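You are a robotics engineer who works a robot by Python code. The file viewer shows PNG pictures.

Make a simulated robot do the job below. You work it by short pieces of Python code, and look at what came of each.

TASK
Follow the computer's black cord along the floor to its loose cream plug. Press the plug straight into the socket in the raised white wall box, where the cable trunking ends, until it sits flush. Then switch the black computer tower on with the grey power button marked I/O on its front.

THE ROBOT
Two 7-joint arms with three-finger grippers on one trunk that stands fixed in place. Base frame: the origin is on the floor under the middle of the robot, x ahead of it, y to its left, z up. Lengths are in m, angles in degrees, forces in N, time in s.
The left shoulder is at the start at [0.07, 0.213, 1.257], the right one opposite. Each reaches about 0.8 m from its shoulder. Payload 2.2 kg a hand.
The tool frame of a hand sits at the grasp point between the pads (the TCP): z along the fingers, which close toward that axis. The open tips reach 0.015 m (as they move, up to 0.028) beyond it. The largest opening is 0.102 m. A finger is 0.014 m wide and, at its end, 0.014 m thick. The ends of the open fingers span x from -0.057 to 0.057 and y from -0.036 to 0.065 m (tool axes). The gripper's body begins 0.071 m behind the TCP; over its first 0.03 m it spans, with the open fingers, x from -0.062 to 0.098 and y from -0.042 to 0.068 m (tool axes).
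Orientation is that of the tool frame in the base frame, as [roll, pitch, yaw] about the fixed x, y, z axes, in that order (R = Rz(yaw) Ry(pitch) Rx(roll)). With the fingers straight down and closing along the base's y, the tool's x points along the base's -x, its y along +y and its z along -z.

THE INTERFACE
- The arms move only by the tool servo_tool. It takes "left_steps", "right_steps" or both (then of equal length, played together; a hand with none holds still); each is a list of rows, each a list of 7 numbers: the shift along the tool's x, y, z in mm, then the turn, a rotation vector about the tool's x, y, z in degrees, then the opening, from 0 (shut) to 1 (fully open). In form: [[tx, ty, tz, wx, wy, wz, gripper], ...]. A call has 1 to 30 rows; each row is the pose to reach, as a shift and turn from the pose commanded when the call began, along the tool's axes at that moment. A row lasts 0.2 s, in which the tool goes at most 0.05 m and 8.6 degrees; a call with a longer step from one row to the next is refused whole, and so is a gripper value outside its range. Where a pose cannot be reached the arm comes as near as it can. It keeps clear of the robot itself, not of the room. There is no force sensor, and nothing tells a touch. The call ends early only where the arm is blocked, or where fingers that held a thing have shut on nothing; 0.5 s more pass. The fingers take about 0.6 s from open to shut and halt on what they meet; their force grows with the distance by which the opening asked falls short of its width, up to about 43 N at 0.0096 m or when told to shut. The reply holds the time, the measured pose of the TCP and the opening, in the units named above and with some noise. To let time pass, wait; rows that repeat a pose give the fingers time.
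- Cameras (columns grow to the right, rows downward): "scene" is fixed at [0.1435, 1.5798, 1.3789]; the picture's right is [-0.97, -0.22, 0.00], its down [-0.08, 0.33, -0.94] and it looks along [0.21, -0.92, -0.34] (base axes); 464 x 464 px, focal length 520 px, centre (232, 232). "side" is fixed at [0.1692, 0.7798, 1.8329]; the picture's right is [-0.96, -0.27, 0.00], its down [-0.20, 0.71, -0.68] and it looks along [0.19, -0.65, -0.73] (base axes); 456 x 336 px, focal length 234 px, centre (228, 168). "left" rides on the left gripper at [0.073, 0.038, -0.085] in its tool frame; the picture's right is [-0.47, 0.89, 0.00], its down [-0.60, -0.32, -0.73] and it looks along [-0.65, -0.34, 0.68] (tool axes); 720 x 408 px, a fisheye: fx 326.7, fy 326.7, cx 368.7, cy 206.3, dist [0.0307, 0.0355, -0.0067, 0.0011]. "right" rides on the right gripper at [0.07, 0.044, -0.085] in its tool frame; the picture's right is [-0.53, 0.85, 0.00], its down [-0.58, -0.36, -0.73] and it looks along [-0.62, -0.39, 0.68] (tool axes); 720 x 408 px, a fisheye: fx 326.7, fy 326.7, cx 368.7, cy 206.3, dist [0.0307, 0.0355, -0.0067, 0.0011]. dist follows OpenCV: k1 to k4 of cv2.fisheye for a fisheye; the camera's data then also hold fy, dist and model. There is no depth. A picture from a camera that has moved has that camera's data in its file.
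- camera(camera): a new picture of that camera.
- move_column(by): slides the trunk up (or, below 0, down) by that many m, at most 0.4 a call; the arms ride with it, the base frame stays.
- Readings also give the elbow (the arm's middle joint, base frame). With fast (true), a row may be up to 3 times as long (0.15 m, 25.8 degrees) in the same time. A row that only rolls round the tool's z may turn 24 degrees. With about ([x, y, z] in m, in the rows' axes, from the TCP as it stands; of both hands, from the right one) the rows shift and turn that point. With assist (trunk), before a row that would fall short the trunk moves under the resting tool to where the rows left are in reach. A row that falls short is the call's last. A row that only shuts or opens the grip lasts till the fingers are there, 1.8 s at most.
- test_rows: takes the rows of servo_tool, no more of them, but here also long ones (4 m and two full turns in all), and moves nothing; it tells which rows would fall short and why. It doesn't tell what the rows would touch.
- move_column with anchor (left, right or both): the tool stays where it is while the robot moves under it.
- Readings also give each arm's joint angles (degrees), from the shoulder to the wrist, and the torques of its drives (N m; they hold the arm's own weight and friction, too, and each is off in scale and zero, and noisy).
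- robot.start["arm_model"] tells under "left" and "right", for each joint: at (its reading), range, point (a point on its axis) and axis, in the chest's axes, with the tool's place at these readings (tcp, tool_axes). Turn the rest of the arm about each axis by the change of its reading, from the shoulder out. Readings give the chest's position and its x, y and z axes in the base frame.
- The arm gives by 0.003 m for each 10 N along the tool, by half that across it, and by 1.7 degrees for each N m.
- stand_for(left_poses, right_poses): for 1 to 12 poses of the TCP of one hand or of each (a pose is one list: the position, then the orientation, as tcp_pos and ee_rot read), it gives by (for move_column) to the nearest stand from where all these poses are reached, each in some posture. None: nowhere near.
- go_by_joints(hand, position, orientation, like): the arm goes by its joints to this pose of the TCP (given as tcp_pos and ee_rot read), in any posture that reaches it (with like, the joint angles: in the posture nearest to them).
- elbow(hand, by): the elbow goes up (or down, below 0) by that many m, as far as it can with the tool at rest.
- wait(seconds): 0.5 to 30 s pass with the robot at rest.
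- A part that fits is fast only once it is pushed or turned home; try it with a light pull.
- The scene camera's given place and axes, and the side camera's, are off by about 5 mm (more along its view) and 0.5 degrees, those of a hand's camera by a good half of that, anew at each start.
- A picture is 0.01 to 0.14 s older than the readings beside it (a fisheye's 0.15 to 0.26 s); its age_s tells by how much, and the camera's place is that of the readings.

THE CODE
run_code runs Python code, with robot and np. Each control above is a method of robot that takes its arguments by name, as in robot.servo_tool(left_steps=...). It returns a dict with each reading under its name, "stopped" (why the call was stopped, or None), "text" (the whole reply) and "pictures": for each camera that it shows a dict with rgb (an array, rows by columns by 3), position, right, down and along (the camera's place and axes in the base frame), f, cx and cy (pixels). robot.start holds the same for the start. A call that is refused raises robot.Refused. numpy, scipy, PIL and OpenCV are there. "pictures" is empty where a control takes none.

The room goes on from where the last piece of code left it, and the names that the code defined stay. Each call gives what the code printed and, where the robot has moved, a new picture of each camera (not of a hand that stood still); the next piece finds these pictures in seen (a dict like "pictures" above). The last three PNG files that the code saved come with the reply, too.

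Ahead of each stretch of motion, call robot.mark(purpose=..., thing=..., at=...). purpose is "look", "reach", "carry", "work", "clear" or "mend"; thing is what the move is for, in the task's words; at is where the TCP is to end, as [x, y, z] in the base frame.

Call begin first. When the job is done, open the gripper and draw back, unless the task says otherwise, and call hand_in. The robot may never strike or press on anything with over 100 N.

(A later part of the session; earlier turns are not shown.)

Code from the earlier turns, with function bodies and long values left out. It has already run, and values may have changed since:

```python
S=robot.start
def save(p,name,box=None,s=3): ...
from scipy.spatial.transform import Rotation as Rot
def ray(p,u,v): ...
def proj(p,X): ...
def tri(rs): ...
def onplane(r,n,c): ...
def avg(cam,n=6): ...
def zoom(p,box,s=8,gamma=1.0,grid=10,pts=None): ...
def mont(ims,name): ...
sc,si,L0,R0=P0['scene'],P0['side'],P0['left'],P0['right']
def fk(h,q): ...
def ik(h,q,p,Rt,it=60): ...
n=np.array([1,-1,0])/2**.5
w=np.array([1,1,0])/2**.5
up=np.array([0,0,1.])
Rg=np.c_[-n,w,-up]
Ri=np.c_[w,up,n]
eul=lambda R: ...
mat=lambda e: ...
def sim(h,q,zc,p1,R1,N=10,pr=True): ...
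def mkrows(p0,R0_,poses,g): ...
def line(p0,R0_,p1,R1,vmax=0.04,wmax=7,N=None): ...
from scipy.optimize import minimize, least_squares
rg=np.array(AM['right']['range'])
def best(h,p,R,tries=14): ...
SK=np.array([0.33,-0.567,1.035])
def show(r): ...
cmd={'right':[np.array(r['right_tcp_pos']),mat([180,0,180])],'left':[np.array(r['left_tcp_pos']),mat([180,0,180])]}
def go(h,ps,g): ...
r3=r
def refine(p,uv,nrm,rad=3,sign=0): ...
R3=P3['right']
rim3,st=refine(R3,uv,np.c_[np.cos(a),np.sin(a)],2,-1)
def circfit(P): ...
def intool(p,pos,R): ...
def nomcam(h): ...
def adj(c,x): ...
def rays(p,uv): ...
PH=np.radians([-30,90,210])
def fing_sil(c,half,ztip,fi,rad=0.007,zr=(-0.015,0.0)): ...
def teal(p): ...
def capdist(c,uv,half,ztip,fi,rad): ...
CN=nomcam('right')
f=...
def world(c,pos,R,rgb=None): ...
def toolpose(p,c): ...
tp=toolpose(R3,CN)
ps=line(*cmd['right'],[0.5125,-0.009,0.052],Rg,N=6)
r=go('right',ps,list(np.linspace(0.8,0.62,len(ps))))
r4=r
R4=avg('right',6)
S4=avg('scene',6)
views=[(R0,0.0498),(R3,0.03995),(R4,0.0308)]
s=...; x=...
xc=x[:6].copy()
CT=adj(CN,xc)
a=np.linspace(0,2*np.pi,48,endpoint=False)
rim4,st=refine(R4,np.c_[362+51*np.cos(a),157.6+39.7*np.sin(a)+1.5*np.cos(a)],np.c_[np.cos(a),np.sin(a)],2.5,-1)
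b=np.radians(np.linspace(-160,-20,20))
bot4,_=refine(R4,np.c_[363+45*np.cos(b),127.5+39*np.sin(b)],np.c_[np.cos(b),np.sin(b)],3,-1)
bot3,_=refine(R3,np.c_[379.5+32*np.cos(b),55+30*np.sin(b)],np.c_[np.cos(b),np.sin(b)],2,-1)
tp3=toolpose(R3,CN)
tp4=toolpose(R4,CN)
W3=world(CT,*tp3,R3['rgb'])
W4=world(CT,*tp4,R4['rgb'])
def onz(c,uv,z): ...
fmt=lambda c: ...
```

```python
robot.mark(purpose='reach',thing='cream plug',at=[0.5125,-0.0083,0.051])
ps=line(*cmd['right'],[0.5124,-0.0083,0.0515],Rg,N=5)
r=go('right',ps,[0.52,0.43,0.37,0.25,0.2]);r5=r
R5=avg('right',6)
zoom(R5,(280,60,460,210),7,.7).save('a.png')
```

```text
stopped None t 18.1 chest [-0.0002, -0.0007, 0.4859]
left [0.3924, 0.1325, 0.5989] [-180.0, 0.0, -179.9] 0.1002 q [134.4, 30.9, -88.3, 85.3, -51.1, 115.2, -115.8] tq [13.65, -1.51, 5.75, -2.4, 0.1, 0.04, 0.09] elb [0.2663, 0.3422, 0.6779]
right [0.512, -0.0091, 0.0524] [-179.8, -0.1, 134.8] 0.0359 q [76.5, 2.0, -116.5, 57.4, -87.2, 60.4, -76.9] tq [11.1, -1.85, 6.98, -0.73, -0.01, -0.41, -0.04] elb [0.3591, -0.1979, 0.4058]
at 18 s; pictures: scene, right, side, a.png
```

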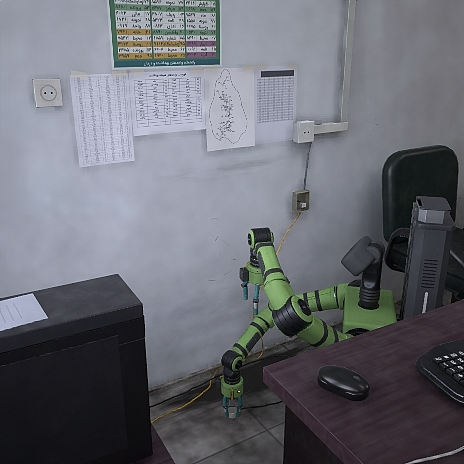

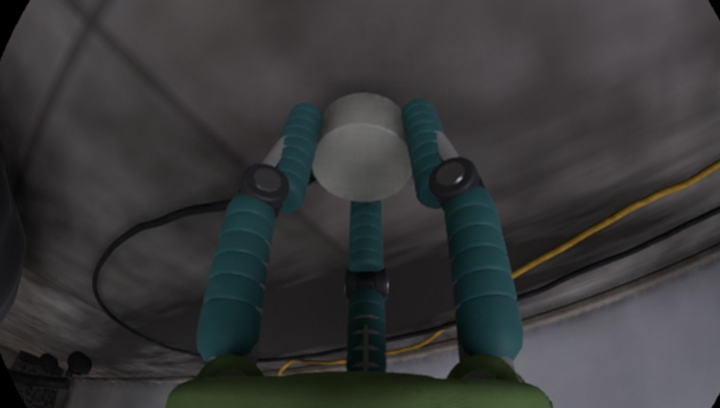

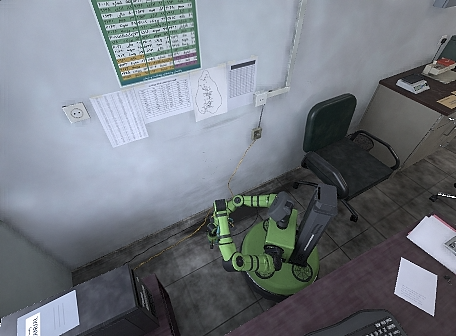

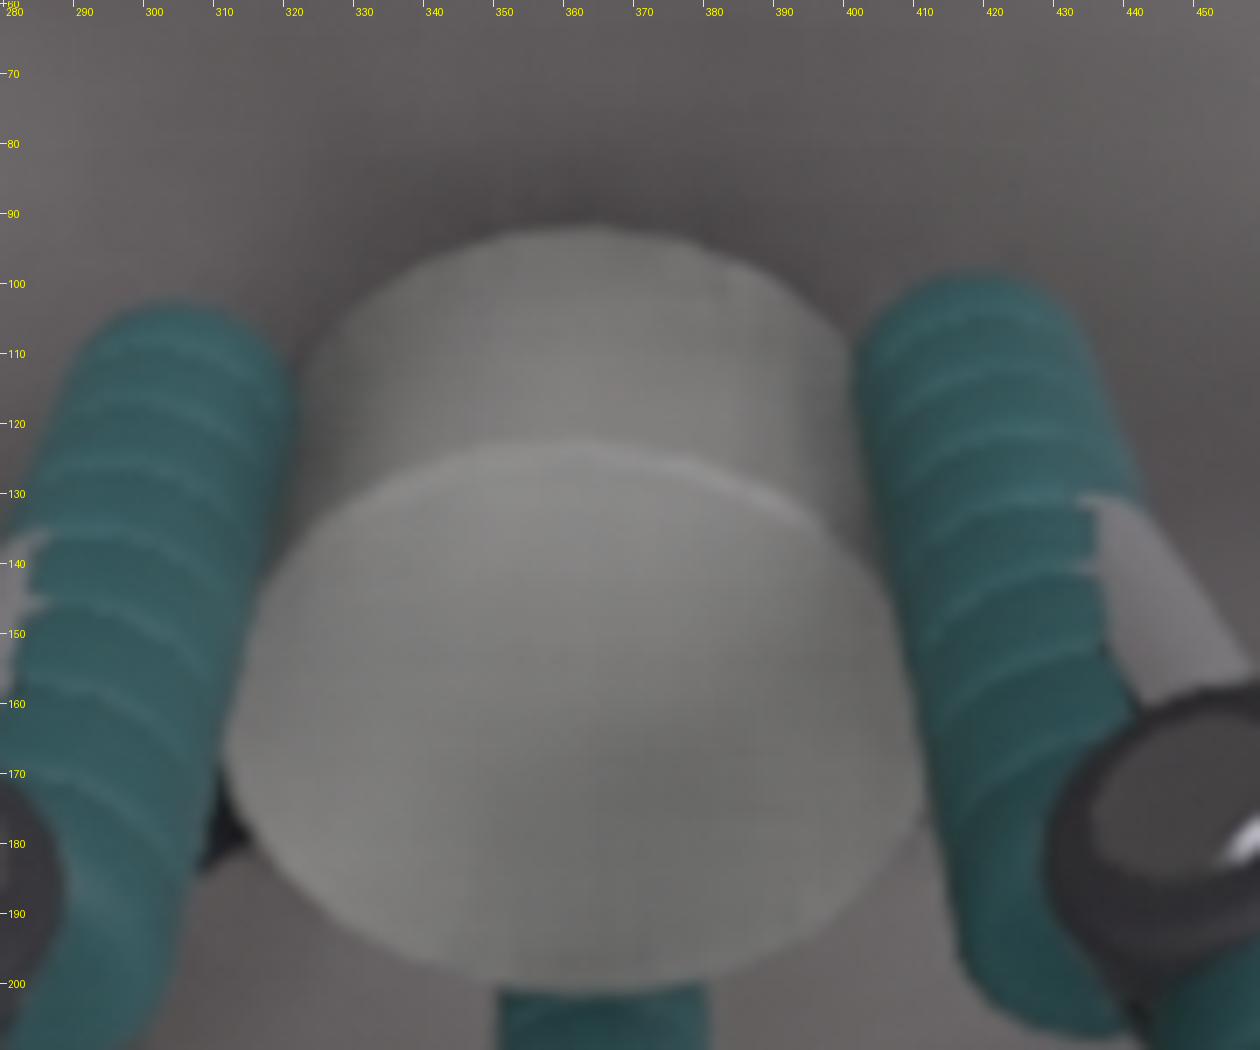

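```python
L5=avg('left',4)
c=[[0.50,-0.13,0.50],[0.51,-0.10,0.50],[0.52,-0.10,0.54],[0.51,-0.07,0.52],[0.52,-0.08,0.56],[0.50,-0.08,0.54]]
uv=proj(L5,np.array(c));print(uv)
for X in c:
    d=X-L5['position'];print(np.linalg.norm(d),np.degrees(np.arctan2(d[1],d[0])),np.degrees(np.arcsin(d[2]/np.linalg.norm(d))))
zoom(L5,(0,0,720,408),2,.7,50,pts=uv).save('a.png')
V=np.array([0.51,-0.085,0.575])
q=sim('right',r['right_joint angles'],0.486,V,Rg,N=4)
for zc in [0.72]:
    q2=sim('right',q,zc,SK-0.11*n,Ri,N=10)
```

```text
[[210.5574 267.566 ]
 [233.5524 266.4426]
 [231.6633 302.2881]
 [248.1703 276.4169]
 [240.3469 316.8986]
 [230.418  290.6185]]
0.3970734063117297 -58.804391108587915 -27.638671852274904
0.3798121772666064 -54.64479861258091 -29.01093614750975
0.3675122991139208 -53.262307503566156 -23.101912594768642
0.3491923395494237 -51.4156840382773 -28.049094653563934
0.3453422794851508 -51.13470202046847 -21.0782848939168
0.3419667966338253 -54.01338234922925 -24.940595171028978
0.25 [  93.   12. -112.   77.  -82.   70.  -71.] 0.0 tcp [ 0.51 -0.03  0.18] elb [ 0.37 -0.25  0.49] n 0.44 wr [ 0.51 -0.03  0.4 ]
0.5 [ 106.   17. -106.   83.  -73.   82.  -73.] 0.0 tcp [ 0.51 -0.05  0.31] elb [ 0.36 -0.28  0.56] n 0.45 wr [ 0.51 -0.05  0.53]
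0.75 [ 117.   18. -100.   75.  -65.   96.  -79.] 0.0 tcp [ 0.51 -0.07  0.44] elb [ 0.34 -0.28  0.62] n 0.43 wr [ 0.51 -0.07  0.66]
1.0 [127.  11. -96.  51. -61. 113. -91.] 0.0 tcp [ 0.51 -0.09  0.57] elb [ 0.31 -0.24  0.67] n 0.39 wr [ 0.51 -0.09  0.79]
0.1 [134.  24. -96.  71. -63. 108. -78.] 0.0 tcp [ 0.48 -0.13  0.83] elb [ 0.28 -0.31  0.92] n 0.42 wr [ 0.45 -0.12  1.04]
0.2 [140.  34. -96.  85. -66. 105. -68.] 0.0 tcp [ 0.46 -0.17  0.85] elb [ 0.24 -0.36  0.92] n 0.42 wr [ 0.39 -0.16  1.06]
0.3 [147.  42. -96.  96. -71. 105. -61.] 0.0 tcp [ 0.43 -0.21  0.88] elb [ 0.2  -0.39  0.92] n 0.42 wr [ 0.33 -0.19  1.06]
0.4 [153.  49. -96. 104. -76. 107. -55.] 0.0 tcp [ 0.41 -0.25  0.9 ] elb [ 0.17 -0.42  0.91] n 0.42 wr [ 0.28 -0.21  1.07]
0.5 [159.  56. -95. 110. -82. 109. -51.] 0.0 tcp [ 0.38 -0.29  0.92] elb [ 0.14 -0.45  0.9 ] n 0.42 wr [ 0.23 -0.24  1.06]
0.6 [164.  61. -94. 114. -89. 112. -49.] 0.0 tcp [ 0.36 -0.33  0.94] elb [ 0.12 -0.46  0.88] n 0.41 wr [ 0.19 -0.26  1.06]
0.7 [169.  66. -94. 118. -97. 115. -48.] 0.0 tcp [ 0.33 -0.37  0.97] elb [ 0.1  -0.48  0.87] n 0.41 wr [ 0.16 -0.28  1.05]
0.8 [ 170.   72.  -92.  120. -108.  115.  -51.] 0.0111 tcp [ 0.31 -0.41  0.99] elb [ 0.09 -0.49  0.84] n 0.41 wr [ 0.14 -0.3   1.04]
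0.9 [ 170.   76.  -88.  121. -119.  115.  -54.] 0.0118 tcp [ 0.29 -0.45  1.01] elb [ 0.09 -0.5   0.82] n 0.41 wr [ 0.12 -0.32  1.04]
1.0 [ 170.   78.  -85.  120. -130.  115.  -56.] 0.002 tcp [ 0.25 -0.49  1.04] elb [ 0.08 -0.5   0.81] n 0.41 wr [ 0.1  -0.34  1.03]
at 18 s; pictures: a.png
```

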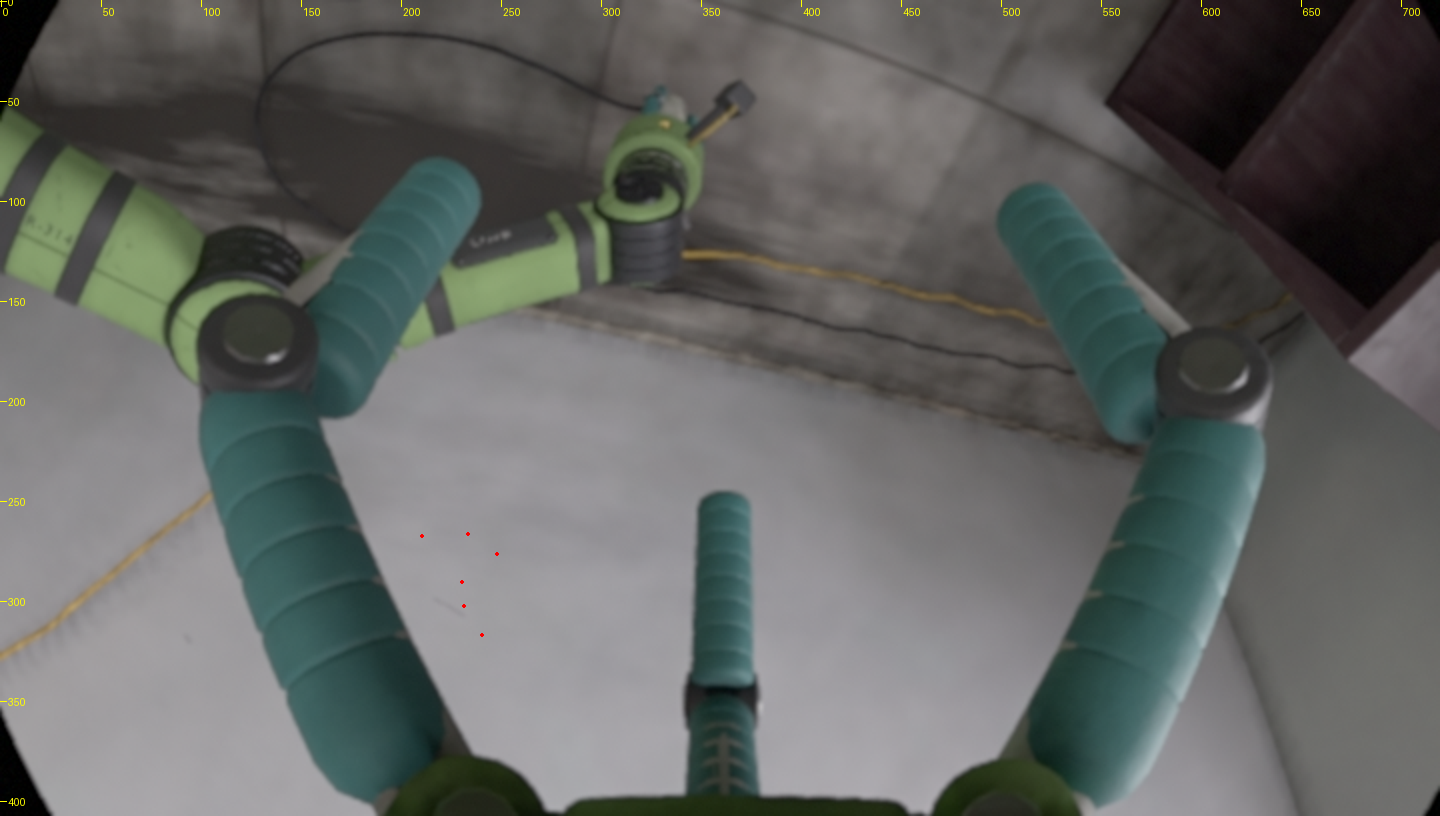

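```python
zc0=0.486
def test(h,wps,g=0.2):
    ps=[];p,R=cmd[h]
    for p1,R1,N in wps:
        rv=Rot.from_matrix(R1@R.T).as_rotvec()
        ps+=[(p+a*(np.array(p1)-p),Rot.from_rotvec(rv*a).as_matrix()@R) for a in np.linspace(0,1,N+1)[1:]];p,R=np.array(p1),R1
    return robot.test_rows(**{h+'_steps':mkrows(*cmd[h],ps,g)})
for zc in [0.55,0.6,0.65,0.7,0.75,0.8]:
    d=np.array([0,0,zc0-zc])
    t=test('right',[(V,Rg,5),(SK-0.12*n+d,Ri,10),(SK-0.025*n+d,Ri,4)]);print(zc,t['text'])
print(t.keys())
```

```text
0.55 right hand would fall short: row 12, 13, 14, 15 (row 12: joint 1, 6 at its end (1 is at the shoulder); short by 0.042 m and 8.0 degrees; another posture of the arm reaches the last pose; with assist the robot looks for a place from which the rows are in reach)
0.6 right hand would fall short: row 12, 13, 14, 15, 16 (row 12: joint 1, 6 at its end (1 is at the shoulder); short by 0.03 m and 6.0 degrees; another posture of the arm reaches the last pose; with assist the robot looks for a place from which the rows are in reach)
0.65 right hand would fall short: row 12, 13, 14, 15, 16 (row 12: joint 1, 6 at its end (1 is at the shoulder); short by 0.018 m and 4.0 degrees; another posture of the arm reaches the last pose; with assist the robot looks for a place from which the rows are in reach)
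0.7 right hand would fall short: row 12, 13, 14, 15, 16 (row 12: joint 1, 6 at its end (1 is at the shoulder); short by 0.008 m and 2.0 degrees; another posture of the arm reaches the last pose; with assist the robot looks for a place from which the rows are in reach)
0.75 right hand would fall short: row 13, 14, 15, 16 (row 13: joint 1, 6 at its end (1 is at the shoulder); short by 0.051 m and 12.0 degrees; another posture of the arm reaches the last pose; with assist the robot looks for a place from which the rows are in reach)
0.8 right hand would fall short: row 13, 14, 15, 16 (row 13: joint 1, 6 at its end (1 is at the shoulder); short by 0.039 m and 9.0 degrees; another posture of the arm reaches the last pose; with assist the robot looks for a place from which the rows are in reach)
dict_keys(['stopped', 'text', 'right hand would fall short', 'pictures'])
at 18 s; pictures: scene, side
```

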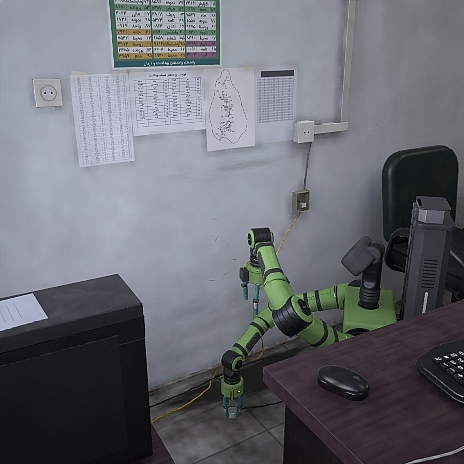

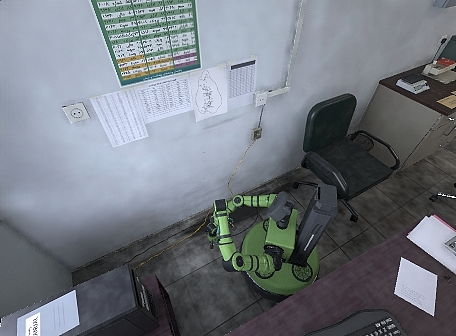

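```python
def selfmotion(h,q0,N=400,step=3):
    p,R,_,_=fk(h,q0);q=np.array(q0,float);prev=None;out=[]
    for i in range(N):
        x,Rr,pts,ax=fk(h,q);J=np.vstack([np.cross(ax,x-pts).T,ax.T]);nv=np.linalg.svd(J)[2][-1]
        if prev is not None and nv@prev<0:nv=-nv
        prev=nv;q=q+nv*step
        for _ in range(2):
            x,Rr,pts,ax=fk(h,q);J=np.vstack([np.cross(ax,x-pts).T,ax.T]);q=q+np.degrees(np.linalg.pinv(J)@np.r_[p-x,Rot.from_matrix(R@Rr.T).as_rotvec()])
        out.append((q.copy(),pts[3]))
    return out
for zc,q0 in [(0.7,[47,121,15,112,-114,84,-43]),(0.78,[70,115,-10,130,-120,84,-40])]:
    q1,e=ik('right',q0,SK-0.045*n-[0,0,zc],Ri);print(zc,e)
    for qq,el in selfmotion('right',q1,220)[::10]:
        qq=(qq+180)%360-180;print(qq.round(0),(el+[0,0,zc]).round(2),round(np.minimum(qq-rg[:,0],rg[:,1]-qq).min()))
qf,e=ik('right',[60,115,5,118,-117,88,-41],SK-0.11*n-[0,0,0.72],Ri)
for s_ in np.linspace(0,1,11):
    x_,R_,pts,_=fk('right',q+(qf-q)*s_);print((x_+[0,0,.72]).round(2),round(x_@n,2),eul(R_).round(0),(pts[3]+[0,0,.72]).round(2))
```

```text
0.7 5.3133240239099675e-06
[  46.  121.   12.  109. -116.   80.  -43.] [-0.03 -0.47  0.83] 26
[  48.  137.   -3.  109. -106.   63.  -36.] [-0.08 -0.42  0.87] 10
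[ 45. 155. -15. 109. -97.  45. -31.] [-0.1  -0.35  0.91] -8
[ 39. 171. -26. 109. -86.  26. -30.] [-0.09 -0.28  0.95] -24
[  32. -178.  -36.  109.  -68.   13.  -40.] [-0.07 -0.22  0.97] -155
[  28. -174.  -41.  109.  -46.    8.  -58.] [-0.05 -0.2   0.98] -151
[  27. -172.  -43.  109.  -24.    6.  -78.] [-0.05 -0.19  0.98] -149
[  25. -170.  -45.  109.   -3.    5.  -99.] [-0.04 -0.18  0.98] -147
[  24. -169.  -47.  109.   19.    6. -119.] [-0.03 -0.18  0.98] -146
[  22. -168.  -49.  109.   41.    7. -139.] [-0.02 -0.17  0.98] -145
[  18. -165.  -53.  109.   63.   11. -158.] [-0.01 -0.16  0.99] -142
[   9. -159.  -65.  109.   82.   22. -171.] [ 0.04 -0.13  0.99] -136
[  -6. -155.  -82.  109.   93.   37. -172.] [ 0.1  -0.11  0.98] -132
[ -22. -155. -100.  109.  101.   52. -169.] [ 0.17 -0.11  0.97] -132
[ -37. -160. -118.  109.  109.   68. -165.] [ 0.24 -0.14  0.94] -137
[ -50. -170. -134.  109.  118.   83. -158.] [ 0.29 -0.18  0.91] -147
[ -61.  178. -147.  109.  130.   98. -148.] [ 0.32 -0.24  0.87] -31
[ -68.  164. -159.  109.  144.  110. -135.] [ 0.33 -0.31  0.83] -17
[ -72.  149. -169.  109.  160.  117. -120.] [ 0.31 -0.37  0.8 ] -22
[ -74.  135. -179.  109.  178.  120. -103.] [ 0.27 -0.43  0.79] -32
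[ -72.  122.  169.  109. -165.  118.  -87.] [ 0.22 -0.47  0.78] -22
[ -63.  111.  152.  109. -151.  114.  -74.] [ 0.17 -0.49  0.78] -5
0.78 1.8405305086880136e-08
[  69.  116.  -12.  126. -123.   81.  -37.] [-0.04 -0.49  0.85] 18
[  61.  134.  -17.  126. -117.   64.  -26.] [-0.1  -0.43  0.9 ] 13
[  53.  152.  -23.  126. -115.   45.  -15.] [-0.12 -0.36  0.96] -5
[  44.  168.  -31.  126. -118.   28.   -1.] [-0.11 -0.29  1.01] -21
[  37.  178.  -38.  126. -131.   17.   19.] [-0.09 -0.24  1.03] -31
[  33. -176.  -42.  126. -149.   12.   41.] [-0.07 -0.21  1.05] -153
[  30. -173.  -45.  126. -169.   10.   63.] [-0.06 -0.2   1.05] -150
[  27. -171.  -47.  126.  172.   10.   85.] [-0.05 -0.19  1.06] -148
[  24. -168.  -50.  126.  152.   12.  107.] [-0.03 -0.17  1.06] -145
[  19. -164.  -55.  126.  133.   16.  129.] [-0.01 -0.15  1.07] -141
[   9. -159.  -65.  126.  120.   25.  148.] [ 0.04 -0.13  1.07] -136
[  -6. -154.  -80.  126.  115.   39.  162.] [ 0.11 -0.11  1.06] -131
[ -24. -154.  -97.  126.  116.   54.  172.] [ 0.18 -0.11  1.04] -131
[ -41. -158. -113.  126.  119.   69. -179.] [ 0.25 -0.13  1.01] -135
[ -56. -167. -128.  126.  125.   85. -170.] [ 0.31 -0.17  0.96] -144
[ -69. -179. -140.  126.  133.  100. -158.] [ 0.34 -0.23  0.91] -156
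[ -78.  167. -150.  126.  145.  112. -143.] [ 0.35 -0.3   0.86] -20
[ -86.  152. -157.  126.  160.  120. -126.] [ 0.33 -0.36  0.82] -20
[ -93.  138. -162.  126.  177.  123. -108.] [ 0.29 -0.42  0.8 ] -27
[ -99.  124. -166.  126. -166.  121.  -89.] [ 0.23 -0.47  0.78] -33
[-107.  109. -169.  126. -150.  115.  -71.] [ 0.16 -0.5   0.78] -41
[-123.   96. -161.  126. -140.  107.  -59.] [ 0.1  -0.51  0.79] -57
[ 0.51 -0.09  0.81] 0.42 [180.   0. 135.] [ 0.31 -0.24  0.9 ]
[ 0.52 -0.12  0.79] 0.46 [174.  -7. 130.] [ 0.32 -0.3   0.87]
[ 0.53 -0.17  0.78] 0.5 [167. -12. 124.] [ 0.31 -0.35  0.83]
[ 0.54 -0.24  0.78] 0.55 [160. -17. 116.] [ 0.29 -0.4   0.8 ]
[ 0.53 -0.31  0.78] 0.59 [153. -19. 106.] [ 0.26 -0.45  0.77]
[ 0.51 -0.38  0.79] 0.63 [146. -20.  94.] [ 0.21 -0.48  0.74]
[ 0.47 -0.46  0.81] 0.65 [139. -19.  82.] [ 0.15 -0.5   0.74]
[ 0.41 -0.51  0.85] 0.66 [130. -17.  70.] [ 0.1  -0.51  0.74]
[ 0.35 -0.54  0.9 ] 0.63 [119. -12.  60.] [ 0.04 -0.51  0.76]
[ 0.29 -0.54  0.97] 0.59 [105.  -7.  51.] [-0.01 -0.5   0.79]
[ 0.25 -0.49  1.03] 0.52 [90.  0. 45.] [-0.05 -0.47  0.84]
at 18 s; pictures: none, as the robot has not moved
```

```python
RV=mat([180,0,97]);V=np.array([0.505,-0.09,0.555])
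def bez(P,R0_,R1,N,rp=1.0,ease=True):
    from math import comb
    P=np.array(P);m=len(P)-1;t=np.linspace(0,1,N+1)[1:];s=3*t**2-2*t**3 if ease else t
    rv=Rot.from_matrix(R1@R0_.T).as_rotvec()
    return [(sum(comb(m,i)*a**i*(1-a)**(m-i)*P[i] for i in range(m+1)),Rot.from_rotvec(rv*a**rp).as_matrix()@R0_) for a in s]
lift=bez([cmd['right'][0],V],Rg,RV,6,ease=False)
import itertools,time
t0=time.time()
for zc in [0.72,0.78]:
  for mw,mz,rp in itertools.product([0.1,-0.15],[-0.05,0.08],[1.0,1.5]):
    d=np.array([0,0,zc0-zc]);M=0.58*n+mw*w+(zc0+mz)*up
    ps=lift+bez([V,M,SK-0.11*n+d],RV,Ri,20,rp,False)+bez([SK-0.11*n+d,SK-0.025*n+d],Ri,Ri,3,1,False)
    print(zc,mw,mz,rp,robot.test_rows(right_steps=mkrows(*cmd['right'],ps,0.2))['text'][:170])
print(time.time()-t0)
```

```text
0.72 0.1 -0.05 1.0 right hand would fall short: row 23, 24, 25, 26 (row 23: joint 1, 6 at its end (1 is at the shoulder); short by 0.029 m and 4.0 degrees; another posture of the arm reache
0.72 0.1 -0.05 1.5 right hand would fall short: row 22, 23, 24, 25, 26 (row 22: joint 1, 6 at its end (1 is at the shoulder); short by 0.01 m and 2.0 degrees; another posture of the arm rea
0.72 0.1 0.08 1.0 right hand would fall short: row 23, 24, 25, 26 (row 23: joint 1, 6 at its end (1 is at the shoulder); short by 0.029 m and 4.0 degrees; another posture of the arm reache
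0.72 0.1 0.08 1.5 right hand would fall short: row 22, 23, 24, 25, 26 (row 22: joint 1, 6 at its end (1 is at the shoulder); short by 0.018 m and 4.0 degrees; another posture of the arm re
0.72 -0.15 -0.05 1.0 right hand would fall short: row 17, 18, 19, 20, 21, 22, 23, 24, 25, 26, 27, 28 (row 17: joint 1, 6 at its end (1 is at the shoulder); short by 0.016 m and 3.0 degrees; a
0.72 -0.15 -0.05 1.5 right hand would fall short: row 17, 18, 19, 20, 21, 22, 23, 24, 25, 26, 27, 28, 29 (row 17: joint 1, 6 at its end (1 is at the shoulder); short by 0.027 m and 5.0 degree
0.72 -0.15 0.08 1.0 right hand would fall short: row 16, 17, 18, 19, 20, 21, 22, 23, 24, 25, 26, 27, 28 (row 16: joint 1, 6 at its end (1 is at the shoulder); short by 0.01 m and 2.0 degrees
0.72 -0.15 0.08 1.5 right hand would fall short: row 16, 17, 18, 19, 20, 21, 22, 23, 24, 25, 26, 27, 28, 29 (row 16: joint 1, 6 at its end (1 is at the shoulder); short by 0.023 m and 4.0 de
0.78 0.1 -0.05 1.0 right hand would fall short: row 23, 24, 25, 26 (row 23: joint 1, 6 at its end (1 is at the shoulder); short by 0.023 m and 3.0 degrees; another posture of the arm reache
0.78 0.1 -0.05 1.5 right hand would fall short: row 23, 24, 25, 26 (row 23: joint 1, 6 at its end (1 is at the shoulder); short by 0.035 m and 7.0 degrees; another posture of the arm reache
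0.78 0.1 0.08 1.0 right hand would fall short: row 23, 24, 25, 26 (row 23: joint 1, 6 at its end (1 is at the shoulder); short by 0.021 m and 3.0 degrees; another posture of the arm reache
0.78 0.1 0.08 1.5 right hand would fall short: row 22, 23, 24, 25, 26 (row 22: joint 1, 6 at its end (1 is at the shoulder); short by 0.009 m and 2.0 degrees; another posture of the arm re
0.78 -0.15 -0.05 1.0 every row is in reach
0.78 -0.15 -0.05 1.5 right hand would fall short: row 17, 18, 19, 20, 21, 22, 23, 24, 25, 26, 27, 28, 29 (row 17: joint 1, 6 at its end (1 is at the shoulder); short by 0.022 m and 5.0 degree
0.78 -0.15 0.08 1.0 right hand would fall short: row 16, 17, 18, 19, 20, 21, 22, 23, 24, 25, 26, 27, 28 (row 16: joint 1, 6 at its end (1 is at the shoulder); short by 0.004 m and 1.0 degree
0.78 -0.15 0.08 1.5 right hand would fall short: row 16, 17, 18, 19, 20, 21, 22, 23, 24, 25, 26, 27, 28, 29 (row 16: joint 1, 6 at its end (1 is at the shoulder); short by 0.017 m and 3.0 de
13.80977749824524
at 18 s; pictures: scene, side
```

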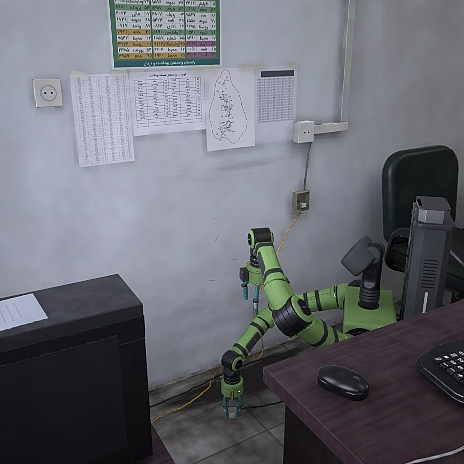

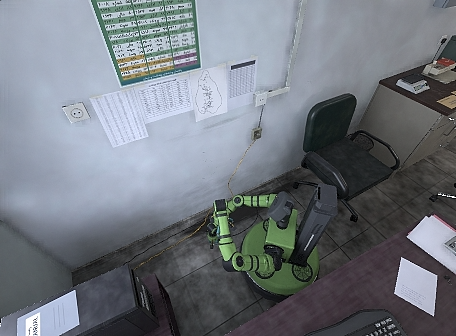

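```python
for zc in [0.76,0.79]:
  for mw,mz,rp in itertools.product([-0.08,-0.15,-0.22],[-0.12,-0.05],[0.8,1.0]):
    d=np.array([0,0,zc0-zc]);M=0.58*n+mw*w+(zc0+mz)*up
    ps=lift+bez([V,M,SK-0.11*n+d],RV,Ri,20,rp,False)+bez([SK-0.11*n+d,SK-0.025*n+d],Ri,Ri,3,1,False)
    print(zc,mw,mz,rp,robot.test_rows(right_steps=mkrows(*cmd['right'],ps,0.2))['text'][:150])
```

```text
0.76 -0.08 -0.12 0.8 right hand would fall short: row 16, 17, 18, 19, 20, 21, 22 (row 16: joint 4 at its end (1 is at the shoulder); short by 0.008 m and 2.0 degrees; anot
0.76 -0.08 -0.12 1.0 every row is in reach
0.76 -0.08 -0.05 0.8 every row is in reach
0.76 -0.08 -0.05 1.0 right hand would fall short: row 19 (row 19: joint 1, 6 at its end (1 is at the shoulder); short by 0.01 m and 2.0 degrees; another posture of the arm
0.76 -0.15 -0.12 0.8 right hand would fall short: row 16, 17, 18, 19, 20, 21 (row 16: joint 4 at its end (1 is at the shoulder); short by 0.025 m and 5.0 degrees; another 
0.76 -0.15 -0.12 1.0 right hand would fall short: row 25 (row 25: joint 6 at its end (1 is at the shoulder); short by 0.007 m and 1.0 degrees; another posture of the arm r
0.76 -0.15 -0.05 0.8 every row is in reach
0.76 -0.15 -0.05 1.0 right hand would fall short: row 17, 18, 19, 20, 21, 22, 23, 24, 25, 26, 27 (row 17: joint 1, 6 at its end (1 is at the shoulder); short by 0.013 m an
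0.76 -0.22 -0.12 0.8 right hand would fall short: row 15, 16, 17, 18, 19, 20 (row 15: joint 4 at its end (1 is at the shoulder); short by 0.009 m and 2.0 degrees; another 
0.76 -0.22 -0.12 1.0 every row is in reach
0.76 -0.22 -0.05 0.8 right hand would fall short: row 25 (row 25: joint 6 at its end (1 is at the shoulder); short by 0.006 m and 1.0 degrees; another posture of the arm r
0.76 -0.22 -0.05 1.0 right hand would fall short: row 15, 16, 17, 18, 19, 20, 21, 22, 23, 24, 25, 26, 27, 28, 29 (row 15: joint 1, 6 at its end (1 is at the shoulder); sho
0.79 -0.08 -0.12 0.8 right hand would fall short: row 16, 17, 18, 19, 20, 21, 22, 23, 24 (row 16: joint 4 at its end (1 is at the shoulder); short by 0.017 m and 3.0 degre
0.79 -0.08 -0.12 1.0 right hand would fall short: row 18, 19, 20, 21, 22 (row 18: joint 4 at its end (1 is at the shoulder); short by 0.009 m and 2.0 degrees; another post
0.79 -0.08 -0.05 0.8 right hand would fall short: row 20 (row 20: joint 4, 6 at its end (1 is at the shoulder); short by 0.022 m and 5.0 degrees; another posture of the ar
0.79 -0.08 -0.05 1.0 right hand would fall short: row 26 (row 26: joint 6 at its end (1 is at the shoulder); short by 0.007 m and 1.0 degrees; another posture of the arm r
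0.79 -0.15 -0.12 0.8 right hand would fall short: row 15, 16, 17, 18, 19, 20, 21, 22, 23 (row 15: joint 4 at its end (1 is at the shoulder); short by 0.009 m and 2.0 degre
0.79 -0.15 -0.12 1.0 right hand would fall short: row 18, 19, 20 (row 18: joint 4 at its end (1 is at the shoulder); short by 0.008 m and 2.0 degrees; another posture of t
0.79 -0.15 -0.05 0.8 right hand would fall short: row 26 (row 26: joint 6 at its end (1 is at the shoulder); short by 0.004 m and 0.0 degrees; another posture of the arm r
0.79 -0.15 -0.05 1.0 right hand would fall short: row 26 (row 26: joint 6 at its end (1 is at the shoulder); short by 0.006 m and 1.0 degrees; another posture of the arm r
0.79 -0.22 -0.12 0.8 right hand would fall short: row 15, 16, 17, 18, 19, 20, 21, 22 (row 15: joint 4 at its end (1 is at the shoulder); short by 0.024 m and 4.0 degrees; 
0.79 -0.22 -0.12 1.0 every row is in reach
0.79 -0.22 -0.05 0.8 every row is in reach
0.79 -0.22 -0.05 1.0 right hand would fall short: row 15, 16, 17, 18, 19, 20, 21, 22, 23, 24, 25, 26, 27, 28 (row 15: joint 1, 6 at its end (1 is at the shoulder); short b
at 18 s; pictures: scene, side
```

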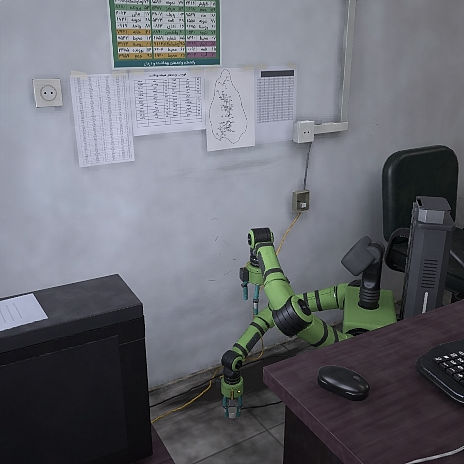

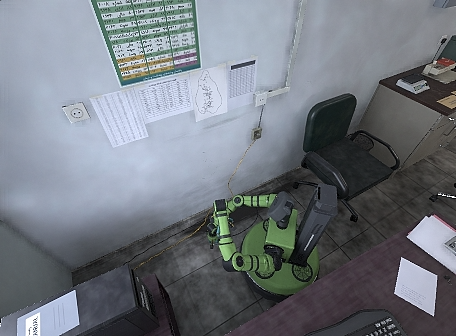

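```python
robot.mark(purpose='carry',thing='cream plug',at=list(map(float,SK-0.11*n)))
p0=cmd['right'][0]
ps=bez([p0,p0+[0,0,0.25],V],Rg,RV,20,1.3)
print(robot.test_rows(right_steps=mkrows(*cmd['right'],ps,0.2))['text'])
r=go('right',ps,0.2);r6=r
L6=avg('left',12);R6=avg('right',6)
u,v=proj(L6,V-0.03*up)[0].astype(int)
mont([zoom(L6,(u-40,v-45,u+40,v+35),10,.8),zoom(R6,(280,60,460,210),4,.7)],'a.png')
```

```text
every row is in reach
stopped None t 22.5 chest [-0.0003, 0.0, 0.4875]
left [0.3926, 0.1325, 0.5988] [-180.0, 0.0, -179.9] 0.1002 q [134.3, 31.0, -88.3, 85.6, -51.1, 115.1, -115.7] tq [13.84, -1.62, 5.68, -2.61, 0.11, 0.06, 0.08] elb [0.2652, 0.3445, 0.6794]
right [0.5044, -0.0906, 0.554] [-179.8, -0.1, 96.8] 0.0359 q [127.1, 14.7, -98.6, 59.2, -58.9, 109.1, -49.7] tq [11.0, 0.32, 6.74, -1.97, -0.01, 0.17, -0.06] elb [0.3113, -0.2641, 0.6646]
at 23 s; pictures: scene, right, side, a.png
```

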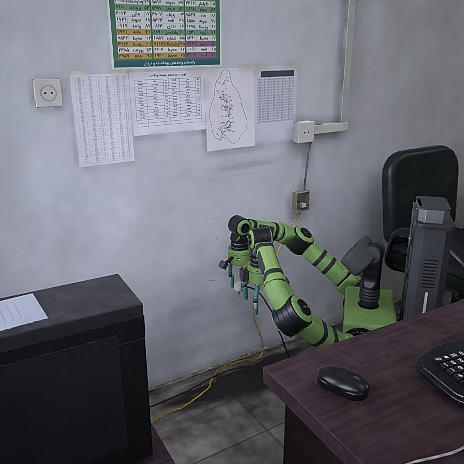

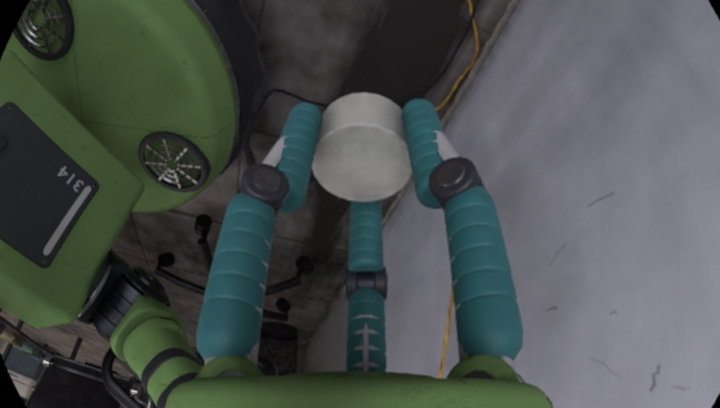

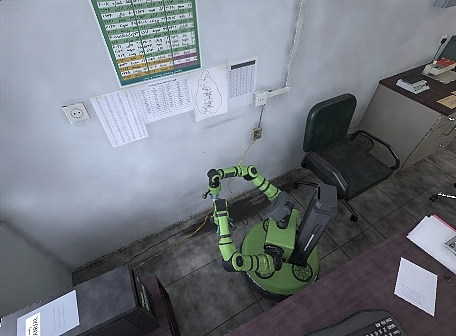

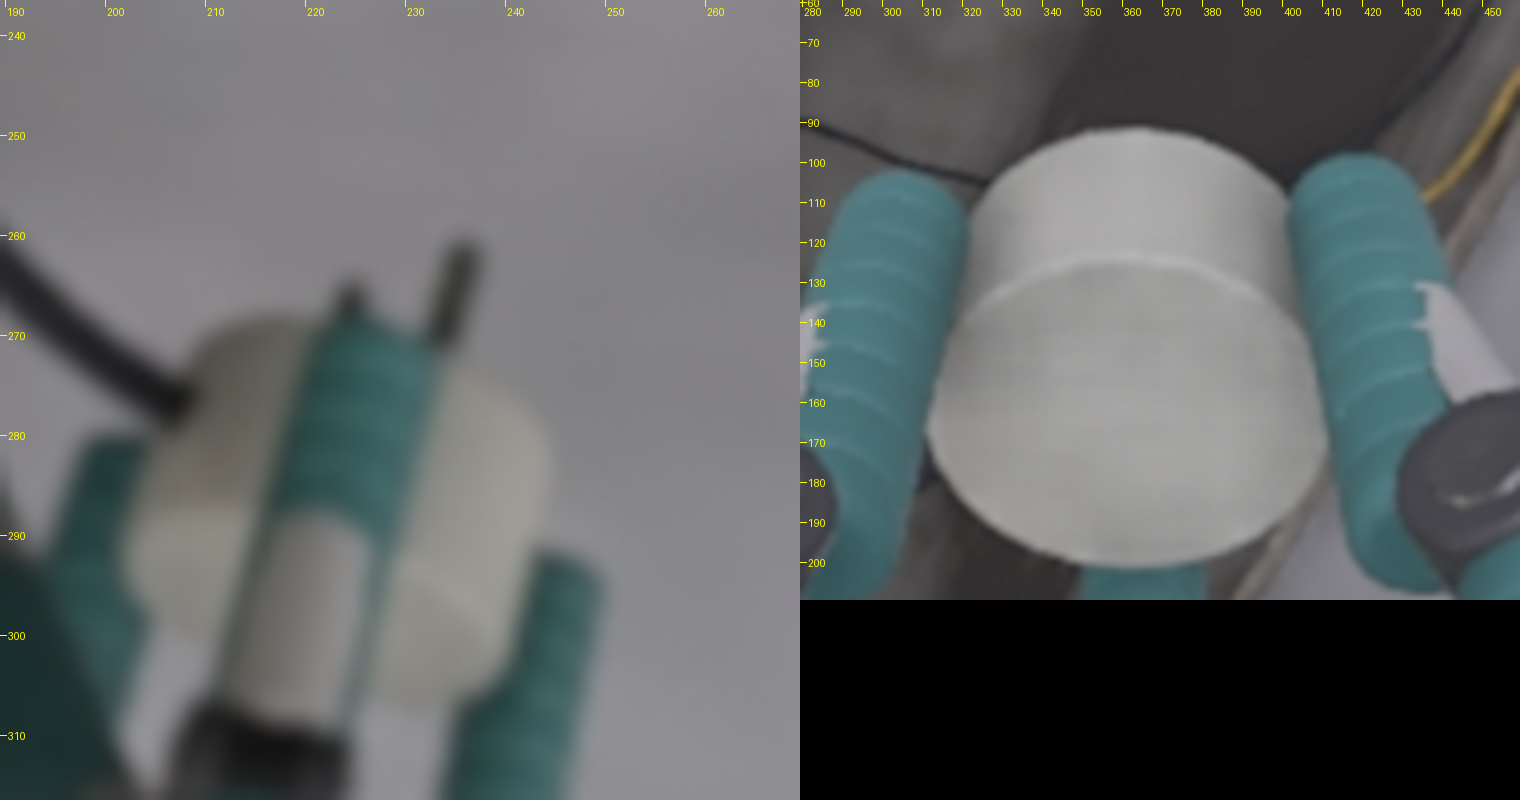

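```python
LN=nomcam('left');xl=np.r_[np.zeros(6),6.57,16]
for it in range(4):
    ob=[]
    for fi in range(3):
        uv,nn=fing_sil(adj(LN,xl),0.0501,xl[7]/1000,fi);e,st=refine(teal(L0),uv,nn,[12,6,3,3][it],-1);ob.append((fi,e))
    fl=lambda x:np.r_[np.concatenate([capdist(adj(LN,x),e,0.0501,x[7]/1000,fi,x[6]/1000) for fi,e in ob])/0.2,x[:3]/3,x[3:6]/0.3,(x[7]-15.8)/0.3]
    s=least_squares(fl,xl,loss='soft_l1');xl=s.x
print(xl);LT=adj(LN,xl[:6])
WL=world(LT,*toolpose(L6,LN),L6['rgb']);tp6=toolpose(R6,CN);print(tp6[0],eul(tp6[1]))
LinR=intool(WL,tp6[0],mat([-179.9,-0.05,96.9]));print(LinR['position'],np.degrees(np.arctan2(LinR['position'][1],LinR['position'][0])))
g=L6['rgb'].mean(2)
print(np.round(g[257:273,220:241]).astype(int))
from scipy.ndimage import gaussian_filter
us,vs=np.meshgrid(np.arange(196,254,0.25),np.arange(252,312,0.25));D=rays(LinR,np.c_[us.ravel(),vs.ravel()])
def cyl(o,D,c,rad,z0,z1):
    t=((c-o[:2])@D[:,:2].T)/(D[:,:2]**2).sum(1);t=np.clip(t,(z0-o[2])/D[:,2],(z1-o[2])/D[:,2])
    d=np.linalg.norm(o[:2]+D[:,:2]*t[:,None]-c,axis=1);return np.clip(0.5+(rad-d)/0.0004,0,1).reshape(us.shape)
def rend(x):
    o=LinR['position']+(x[0]*LinR['right']+x[1]*LinR['down'])/1000
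    e=np.array([np.cos(np.radians(x[2])),np.sin(np.radians(x[2]))])*x[3]/2000
    im=np.full(us.shape,x[7])
    for sg,col in((1,x[8]),(-1,x[8])):
        m=cyl(o,D,sg*e,x[4]/1000,0.033,0.052);im=im*(1-m)+col*m
    m=cyl(o,D,np.zeros(2),0.019,0.011,x[5]/1000);im=im*(1-m)+x[9]*m
    return gaussian_filter(im,x[6]*4)[::4,::4]
U,Vv=us[::4,::4],vs[::4,::4];mask=(U>=220)&(U<=241)&(Vv>=256)&(Vv<=268+(U-222)*0.25)
G=g[252:312,196:254]
print(proj(LinR,np.array([[0.0095,0,0.052],[-0.0095,0,0.052]])))
d0=(proj(LinR,np.array([[0.0095,0,0.052],[-0.0095,0,0.052]])).mean(0)-[230.3,263.2])*1.05
for fix in [None,19.0]:
    s=least_squares(lambda x:np.r_[(rend(x)-G)[mask],0 if fix is None else (x[3]-fix)*100],[d0[0],d0[1],0,19,2,33,1,135,60,65],diff_step=None,x_scale=[1,1,3,1,.3,1,.2,5,5,5]);print(s.x,np.std(s.fun))
xp=s.x
LinR2=dict(LinR);LinR2['position']=LinR['position']+(xp[0]*LinR['right']+xp[1]*LinR['down'])/1000
a=np.linspace(0,2*np.pi,40)
zoom(L6,(190,245,260,315),13,.8,pts=proj(LinR2,np.r_[np.c_[.019*np.cos(a),.019*np.sin(a),a*0+0.011],np.c_[.019*np.cos(a),.019*np.sin(a),a*0+0.033]])).save('a.png')
```

```text
[-6.0544 -2.707   1.9055 -0.5004  0.7398 -0.1317  6.5513 15.7839]
[ 0.5048 -0.0903  0.5551] [-179.8563   -0.1479   96.8173]
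[ 0.2783 -0.1486 -0.1265] -28.096197849451237
[[113 113 113 113 114 113 113 113 113 113 113 113 114 114 114 114 114 114 114 114 114]
 [112 113 113 113 113 113 113 113 113 113 113 113 114 114 114 114 114 114 114 114 113]
 [112 113 113 113 113 113 113 112 113 113 113 114 114 115 114 112 110 111 113 114 113]
 [112 113 113 113 113 113 113 113 113 113 113 114 114 113 108 101  98 102 109 113 113]
 [113 113 113 113 113 113 113 113 113 113 113 114 114 109  96  81  74  83  98 109 113]
 [113 113 113 113 113 113 113 113 113 113 114 114 112 103  82  59  53  67  91 107 113]
 [113 113 113 112 110 109 111 112 114 114 114 114 111  98  72  48  45  64  90 106 113]
 [113 114 112 107 100  97 102 110 113 114 114 114 109  92  65  43  45  66  92 107 112]
 [114 114 109  95  80  76  88 104 112 114 115 113 104  83  56  41  49  73  97 109 112]
 [114 113 103  82  58  54  73  96 110 114 116 112  99  74  49  41  56  80 101 111 112]
 [109 106  94  69  44  43  64  89 105 112 114 110  93  65  42  43  63  88 105 112 112]
 [ 95  91  79  58  41  42  57  77  94 103 108 104  85  57  37  45  70  95 109 112 112]
 [ 78  72  61  49  42  44  51  62  75  87  95  92  73  48  36  48  76 100 111 112 112]
 [ 68  58  49  45  45  49  52  56  63  72  79  76  61  44  41  57  83 104 112 112 112]
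 [ 62  51  45  45  49  53  56  60  63  67  70  67  59  53  56  71  91 107 113 113 112]
 [ 58  48  46  49  52  56  61  64  67  69  70  69  66  68  75  86 100 109 113 112 112]]
[[236.5901 265.0167]
 [226.463  269.9519]]
[  0.8654   4.0471   5.6969  18.2217   1.7994  34.1407   1.0831 113.3411  30.3135  44.142 ] 2.020831248903598
[  0.8765   4.0708   4.4087  18.9547   1.792   34.1192   1.0834 113.3507  30.4813  43.3241] 2.2546741743111105
at 23 s; pictures: a.png
```

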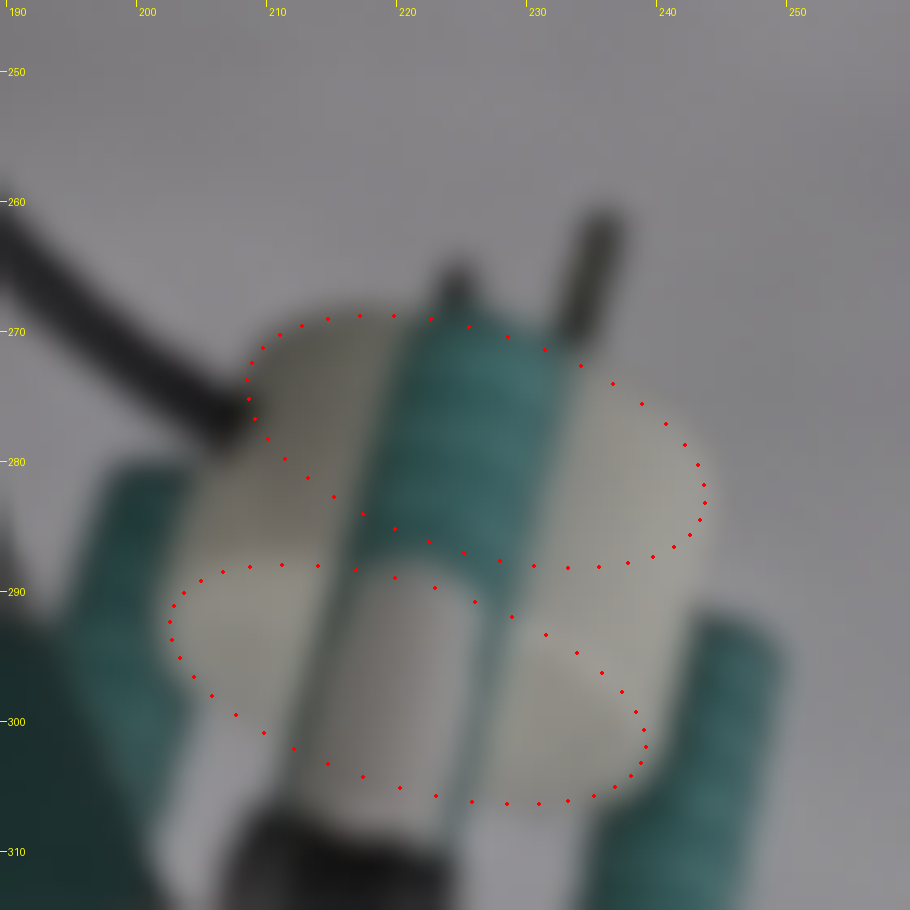

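```python
for rr,P in [(r3,R3),(r4,R4),(r5,R5),(r6,R6)]:
    print(rr['pictures'].keys(),P['age_s'])
    if 'right' in rr['pictures']:
        p=rr['pictures']['right'];print(p['age_s'],p['position'],P['position'])
a=np.linspace(0,2*np.pi,48,endpoint=False);nn=np.c_[np.cos(a),np.sin(a)]
for rr,rim in [(r3,rim3),(r4,rim4)]:
    if 'right' in rr['pictures']:
        e,_=refine(rr['pictures']['right'],rim,nn,6,-1);print(np.median(e-rim,0),e[[12,36]]-rim[[12,36]])
bot6,_=refine(R6,bot4+[0,3],np.c_[np.cos(b),np.sin(b)],3,-1);bot6=bot6[2:-2]
bot5,_=refine(R5,bot4+[0,3],np.c_[np.cos(b),np.sin(b)],3,-1);bot5=bot5[2:-2]
rim6,_=refine(R6,rim4+[0,4],nn,2.5,-1);k=np.r_[3:24,28:45];rim6=rim6[k]
for z in [0.008,0.01,0.012]:print('tool top',z,fmt(circfit(onz(CT,rim6,z))))
for z in [0.031,0.033,0.035]:print('tool bot',z,fmt(circfit(onz(CT,bot6,z))),fmt(circfit(onz(CT,bot5,z))))
# finger fit with free openings
views=[(R0,0.0498),(R3,0.03995),(R4,0.0308),(R6,0.018)];x=np.r_[xc,6.57,17.5,24.7,28.2,29,49.8,39.95,30.8,18.5]
for it in range(3):
    obs=[]
    for j,(p,hf) in enumerate(views):
        for fi in range(3):
            uv,nn_=fing_sil(adj(CN,x),x[11+j]/1000,x[7+j]/1000,fi);e,st=refine(teal(p),uv,nn_,[4,3,3][it],-1)
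            if j==3 and fi==2:e=e[uv[:,1]>205]
            obs.append((j,fi,e))
    f2=lambda x:np.r_[np.concatenate([capdist(adj(CN,x),e,x[11+j]/1000,x[7+j]/1000,fi,x[6]/1000) for j,fi,e in obs])/0.2,x[:3]/[3,3,0.5],x[3:6]/0.3,(x[11]-49.8)/0.05]
    s=least_squares(f2,x,loss='soft_l1');x=s.x
print(x)
```

```text
dict_keys([]) 0.19
dict_keys([]) 0.196
dict_keys([]) 0.205
dict_keys([]) 0.202
tool top 0.008 (array([1.5, 0.6]), np.float64(18.74), np.float64(0.16))
tool top 0.01 (array([ 0.2, -0.3]), np.float64(19.14), np.float64(0.17))
tool top 0.012 (array([-1.2, -1.2]), np.float64(19.54), np.float64(0.17))
tool bot 0.031 (array([0.8, 0.5]), np.float64(19.19), np.float64(0.05)) (array([0.5, 0.3]), np.float64(19.29), np.float64(0.04))
tool bot 0.033 (array([-0.3, -0.3]), np.float64(19.52), np.float64(0.05)) (array([-0.6, -0.4]), np.float64(19.62), np.float64(0.04))
tool bot 0.035 (array([-1.4, -1. ]), np.float64(19.85), np.float64(0.05)) (array([-1.7, -1.2]), np.float64(19.95), np.float64(0.04))
[-5.0608 -1.1687  0.     -0.5378  0.4915 -0.1863  6.5844 17.9316 25.1658 28.755  31.4114 49.7963 39.9788 31.1225 18.8105]
at 23 s; pictures: none, as the robot has not moved
```

```python
Rins=Ri@Rot.from_euler('z',-4,degrees=True).as_matrix();print(Rins@[np.cos(.07),np.sin(.07),0])
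PRE=SK-0.125*n
for zc in [0.73,0.76]:
  for mw,mz,rp in [(-0.08,-0.08,0.9),(-0.15,-0.08,0.9),(-0.22,-0.08,0.9),(-0.15,-0.11,0.9),(-0.15,-0.05,0.8),(-0.15,-0.08,0.8)]:
    d=np.array([0,0,zc0-zc]);M=0.58*n+mw*w+(zc0+mz)*up
    ps=bez([V,M,PRE+d],RV,Rins,26,rp)+bez([PRE+d,SK-0.025*n+d],Rins,Rins,3,1,False)
    print(zc,mw,mz,rp,round(max((p+R[:,2]*0.052)@n for p,R in ps[:26]),3),robot.test_rows(right_steps=mkrows(*cmd['right'],ps,0.2))['text'][:150])
zoom(L6,(0,0,720,408),2,.7,50).save('a.png')
```

```text
[0.7071 0.7071 0.0002]
0.73 -0.08 -0.08 0.9 0.579 right hand would fall short: row 16, 17, 18, 19, 20, 21, 22, 23, 24, 25, 26, 27 (row 16: joint 1, 6 at its end (1 is at the shoulder); short by 0.031 
0.73 -0.15 -0.08 0.9 0.579 right hand would fall short: row 14 (row 14: joint 1, 6 at its end (1 is at the shoulder); short by 0.022 m and 4.0 degrees; another posture of the ar
0.73 -0.22 -0.08 0.9 0.579 right hand would fall short: row 12, 13, 14, 15, 16, 17, 18, 19, 20, 21, 22, 23, 24, 25, 26, 27, 28, 29 (row 12: joint 6 at its end (1 is at the shoul
0.73 -0.15 -0.11 0.9 0.579 every row is in reach
0.73 -0.15 -0.05 0.8 0.579 right hand would fall short: row 14, 15, 16, 17, 18, 19, 20, 21, 22, 23, 24, 25, 26, 27 (row 14: joint 1, 6 at its end (1 is at the shoulder); short b
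0.73 -0.15 -0.08 0.8 0.579 every row is in reach
0.76 -0.08 -0.08 0.9 0.579 every row is in reach
0.76 -0.15 -0.08 0.9 0.579 every row is in reach
0.76 -0.22 -0.08 0.9 0.579 every row is in reach
0.76 -0.15 -0.11 0.9 0.579 right hand would fall short: row 15, 16 (row 15: joint 4, 6 at its end (1 is at the shoulder); short by 0.026 m and 6.0 degrees; another posture of th
0.76 -0.15 -0.05 0.8 0.579 every row is in reach
0.76 -0.15 -0.08 0.8 0.579 right hand would fall short: row 14, 15 (row 14: joint 4, 6 at its end (1 is at the shoulder); short by 0.009 m and 2.0 degrees; another posture of th
at 23 s; pictures: scene, side, a.png
```

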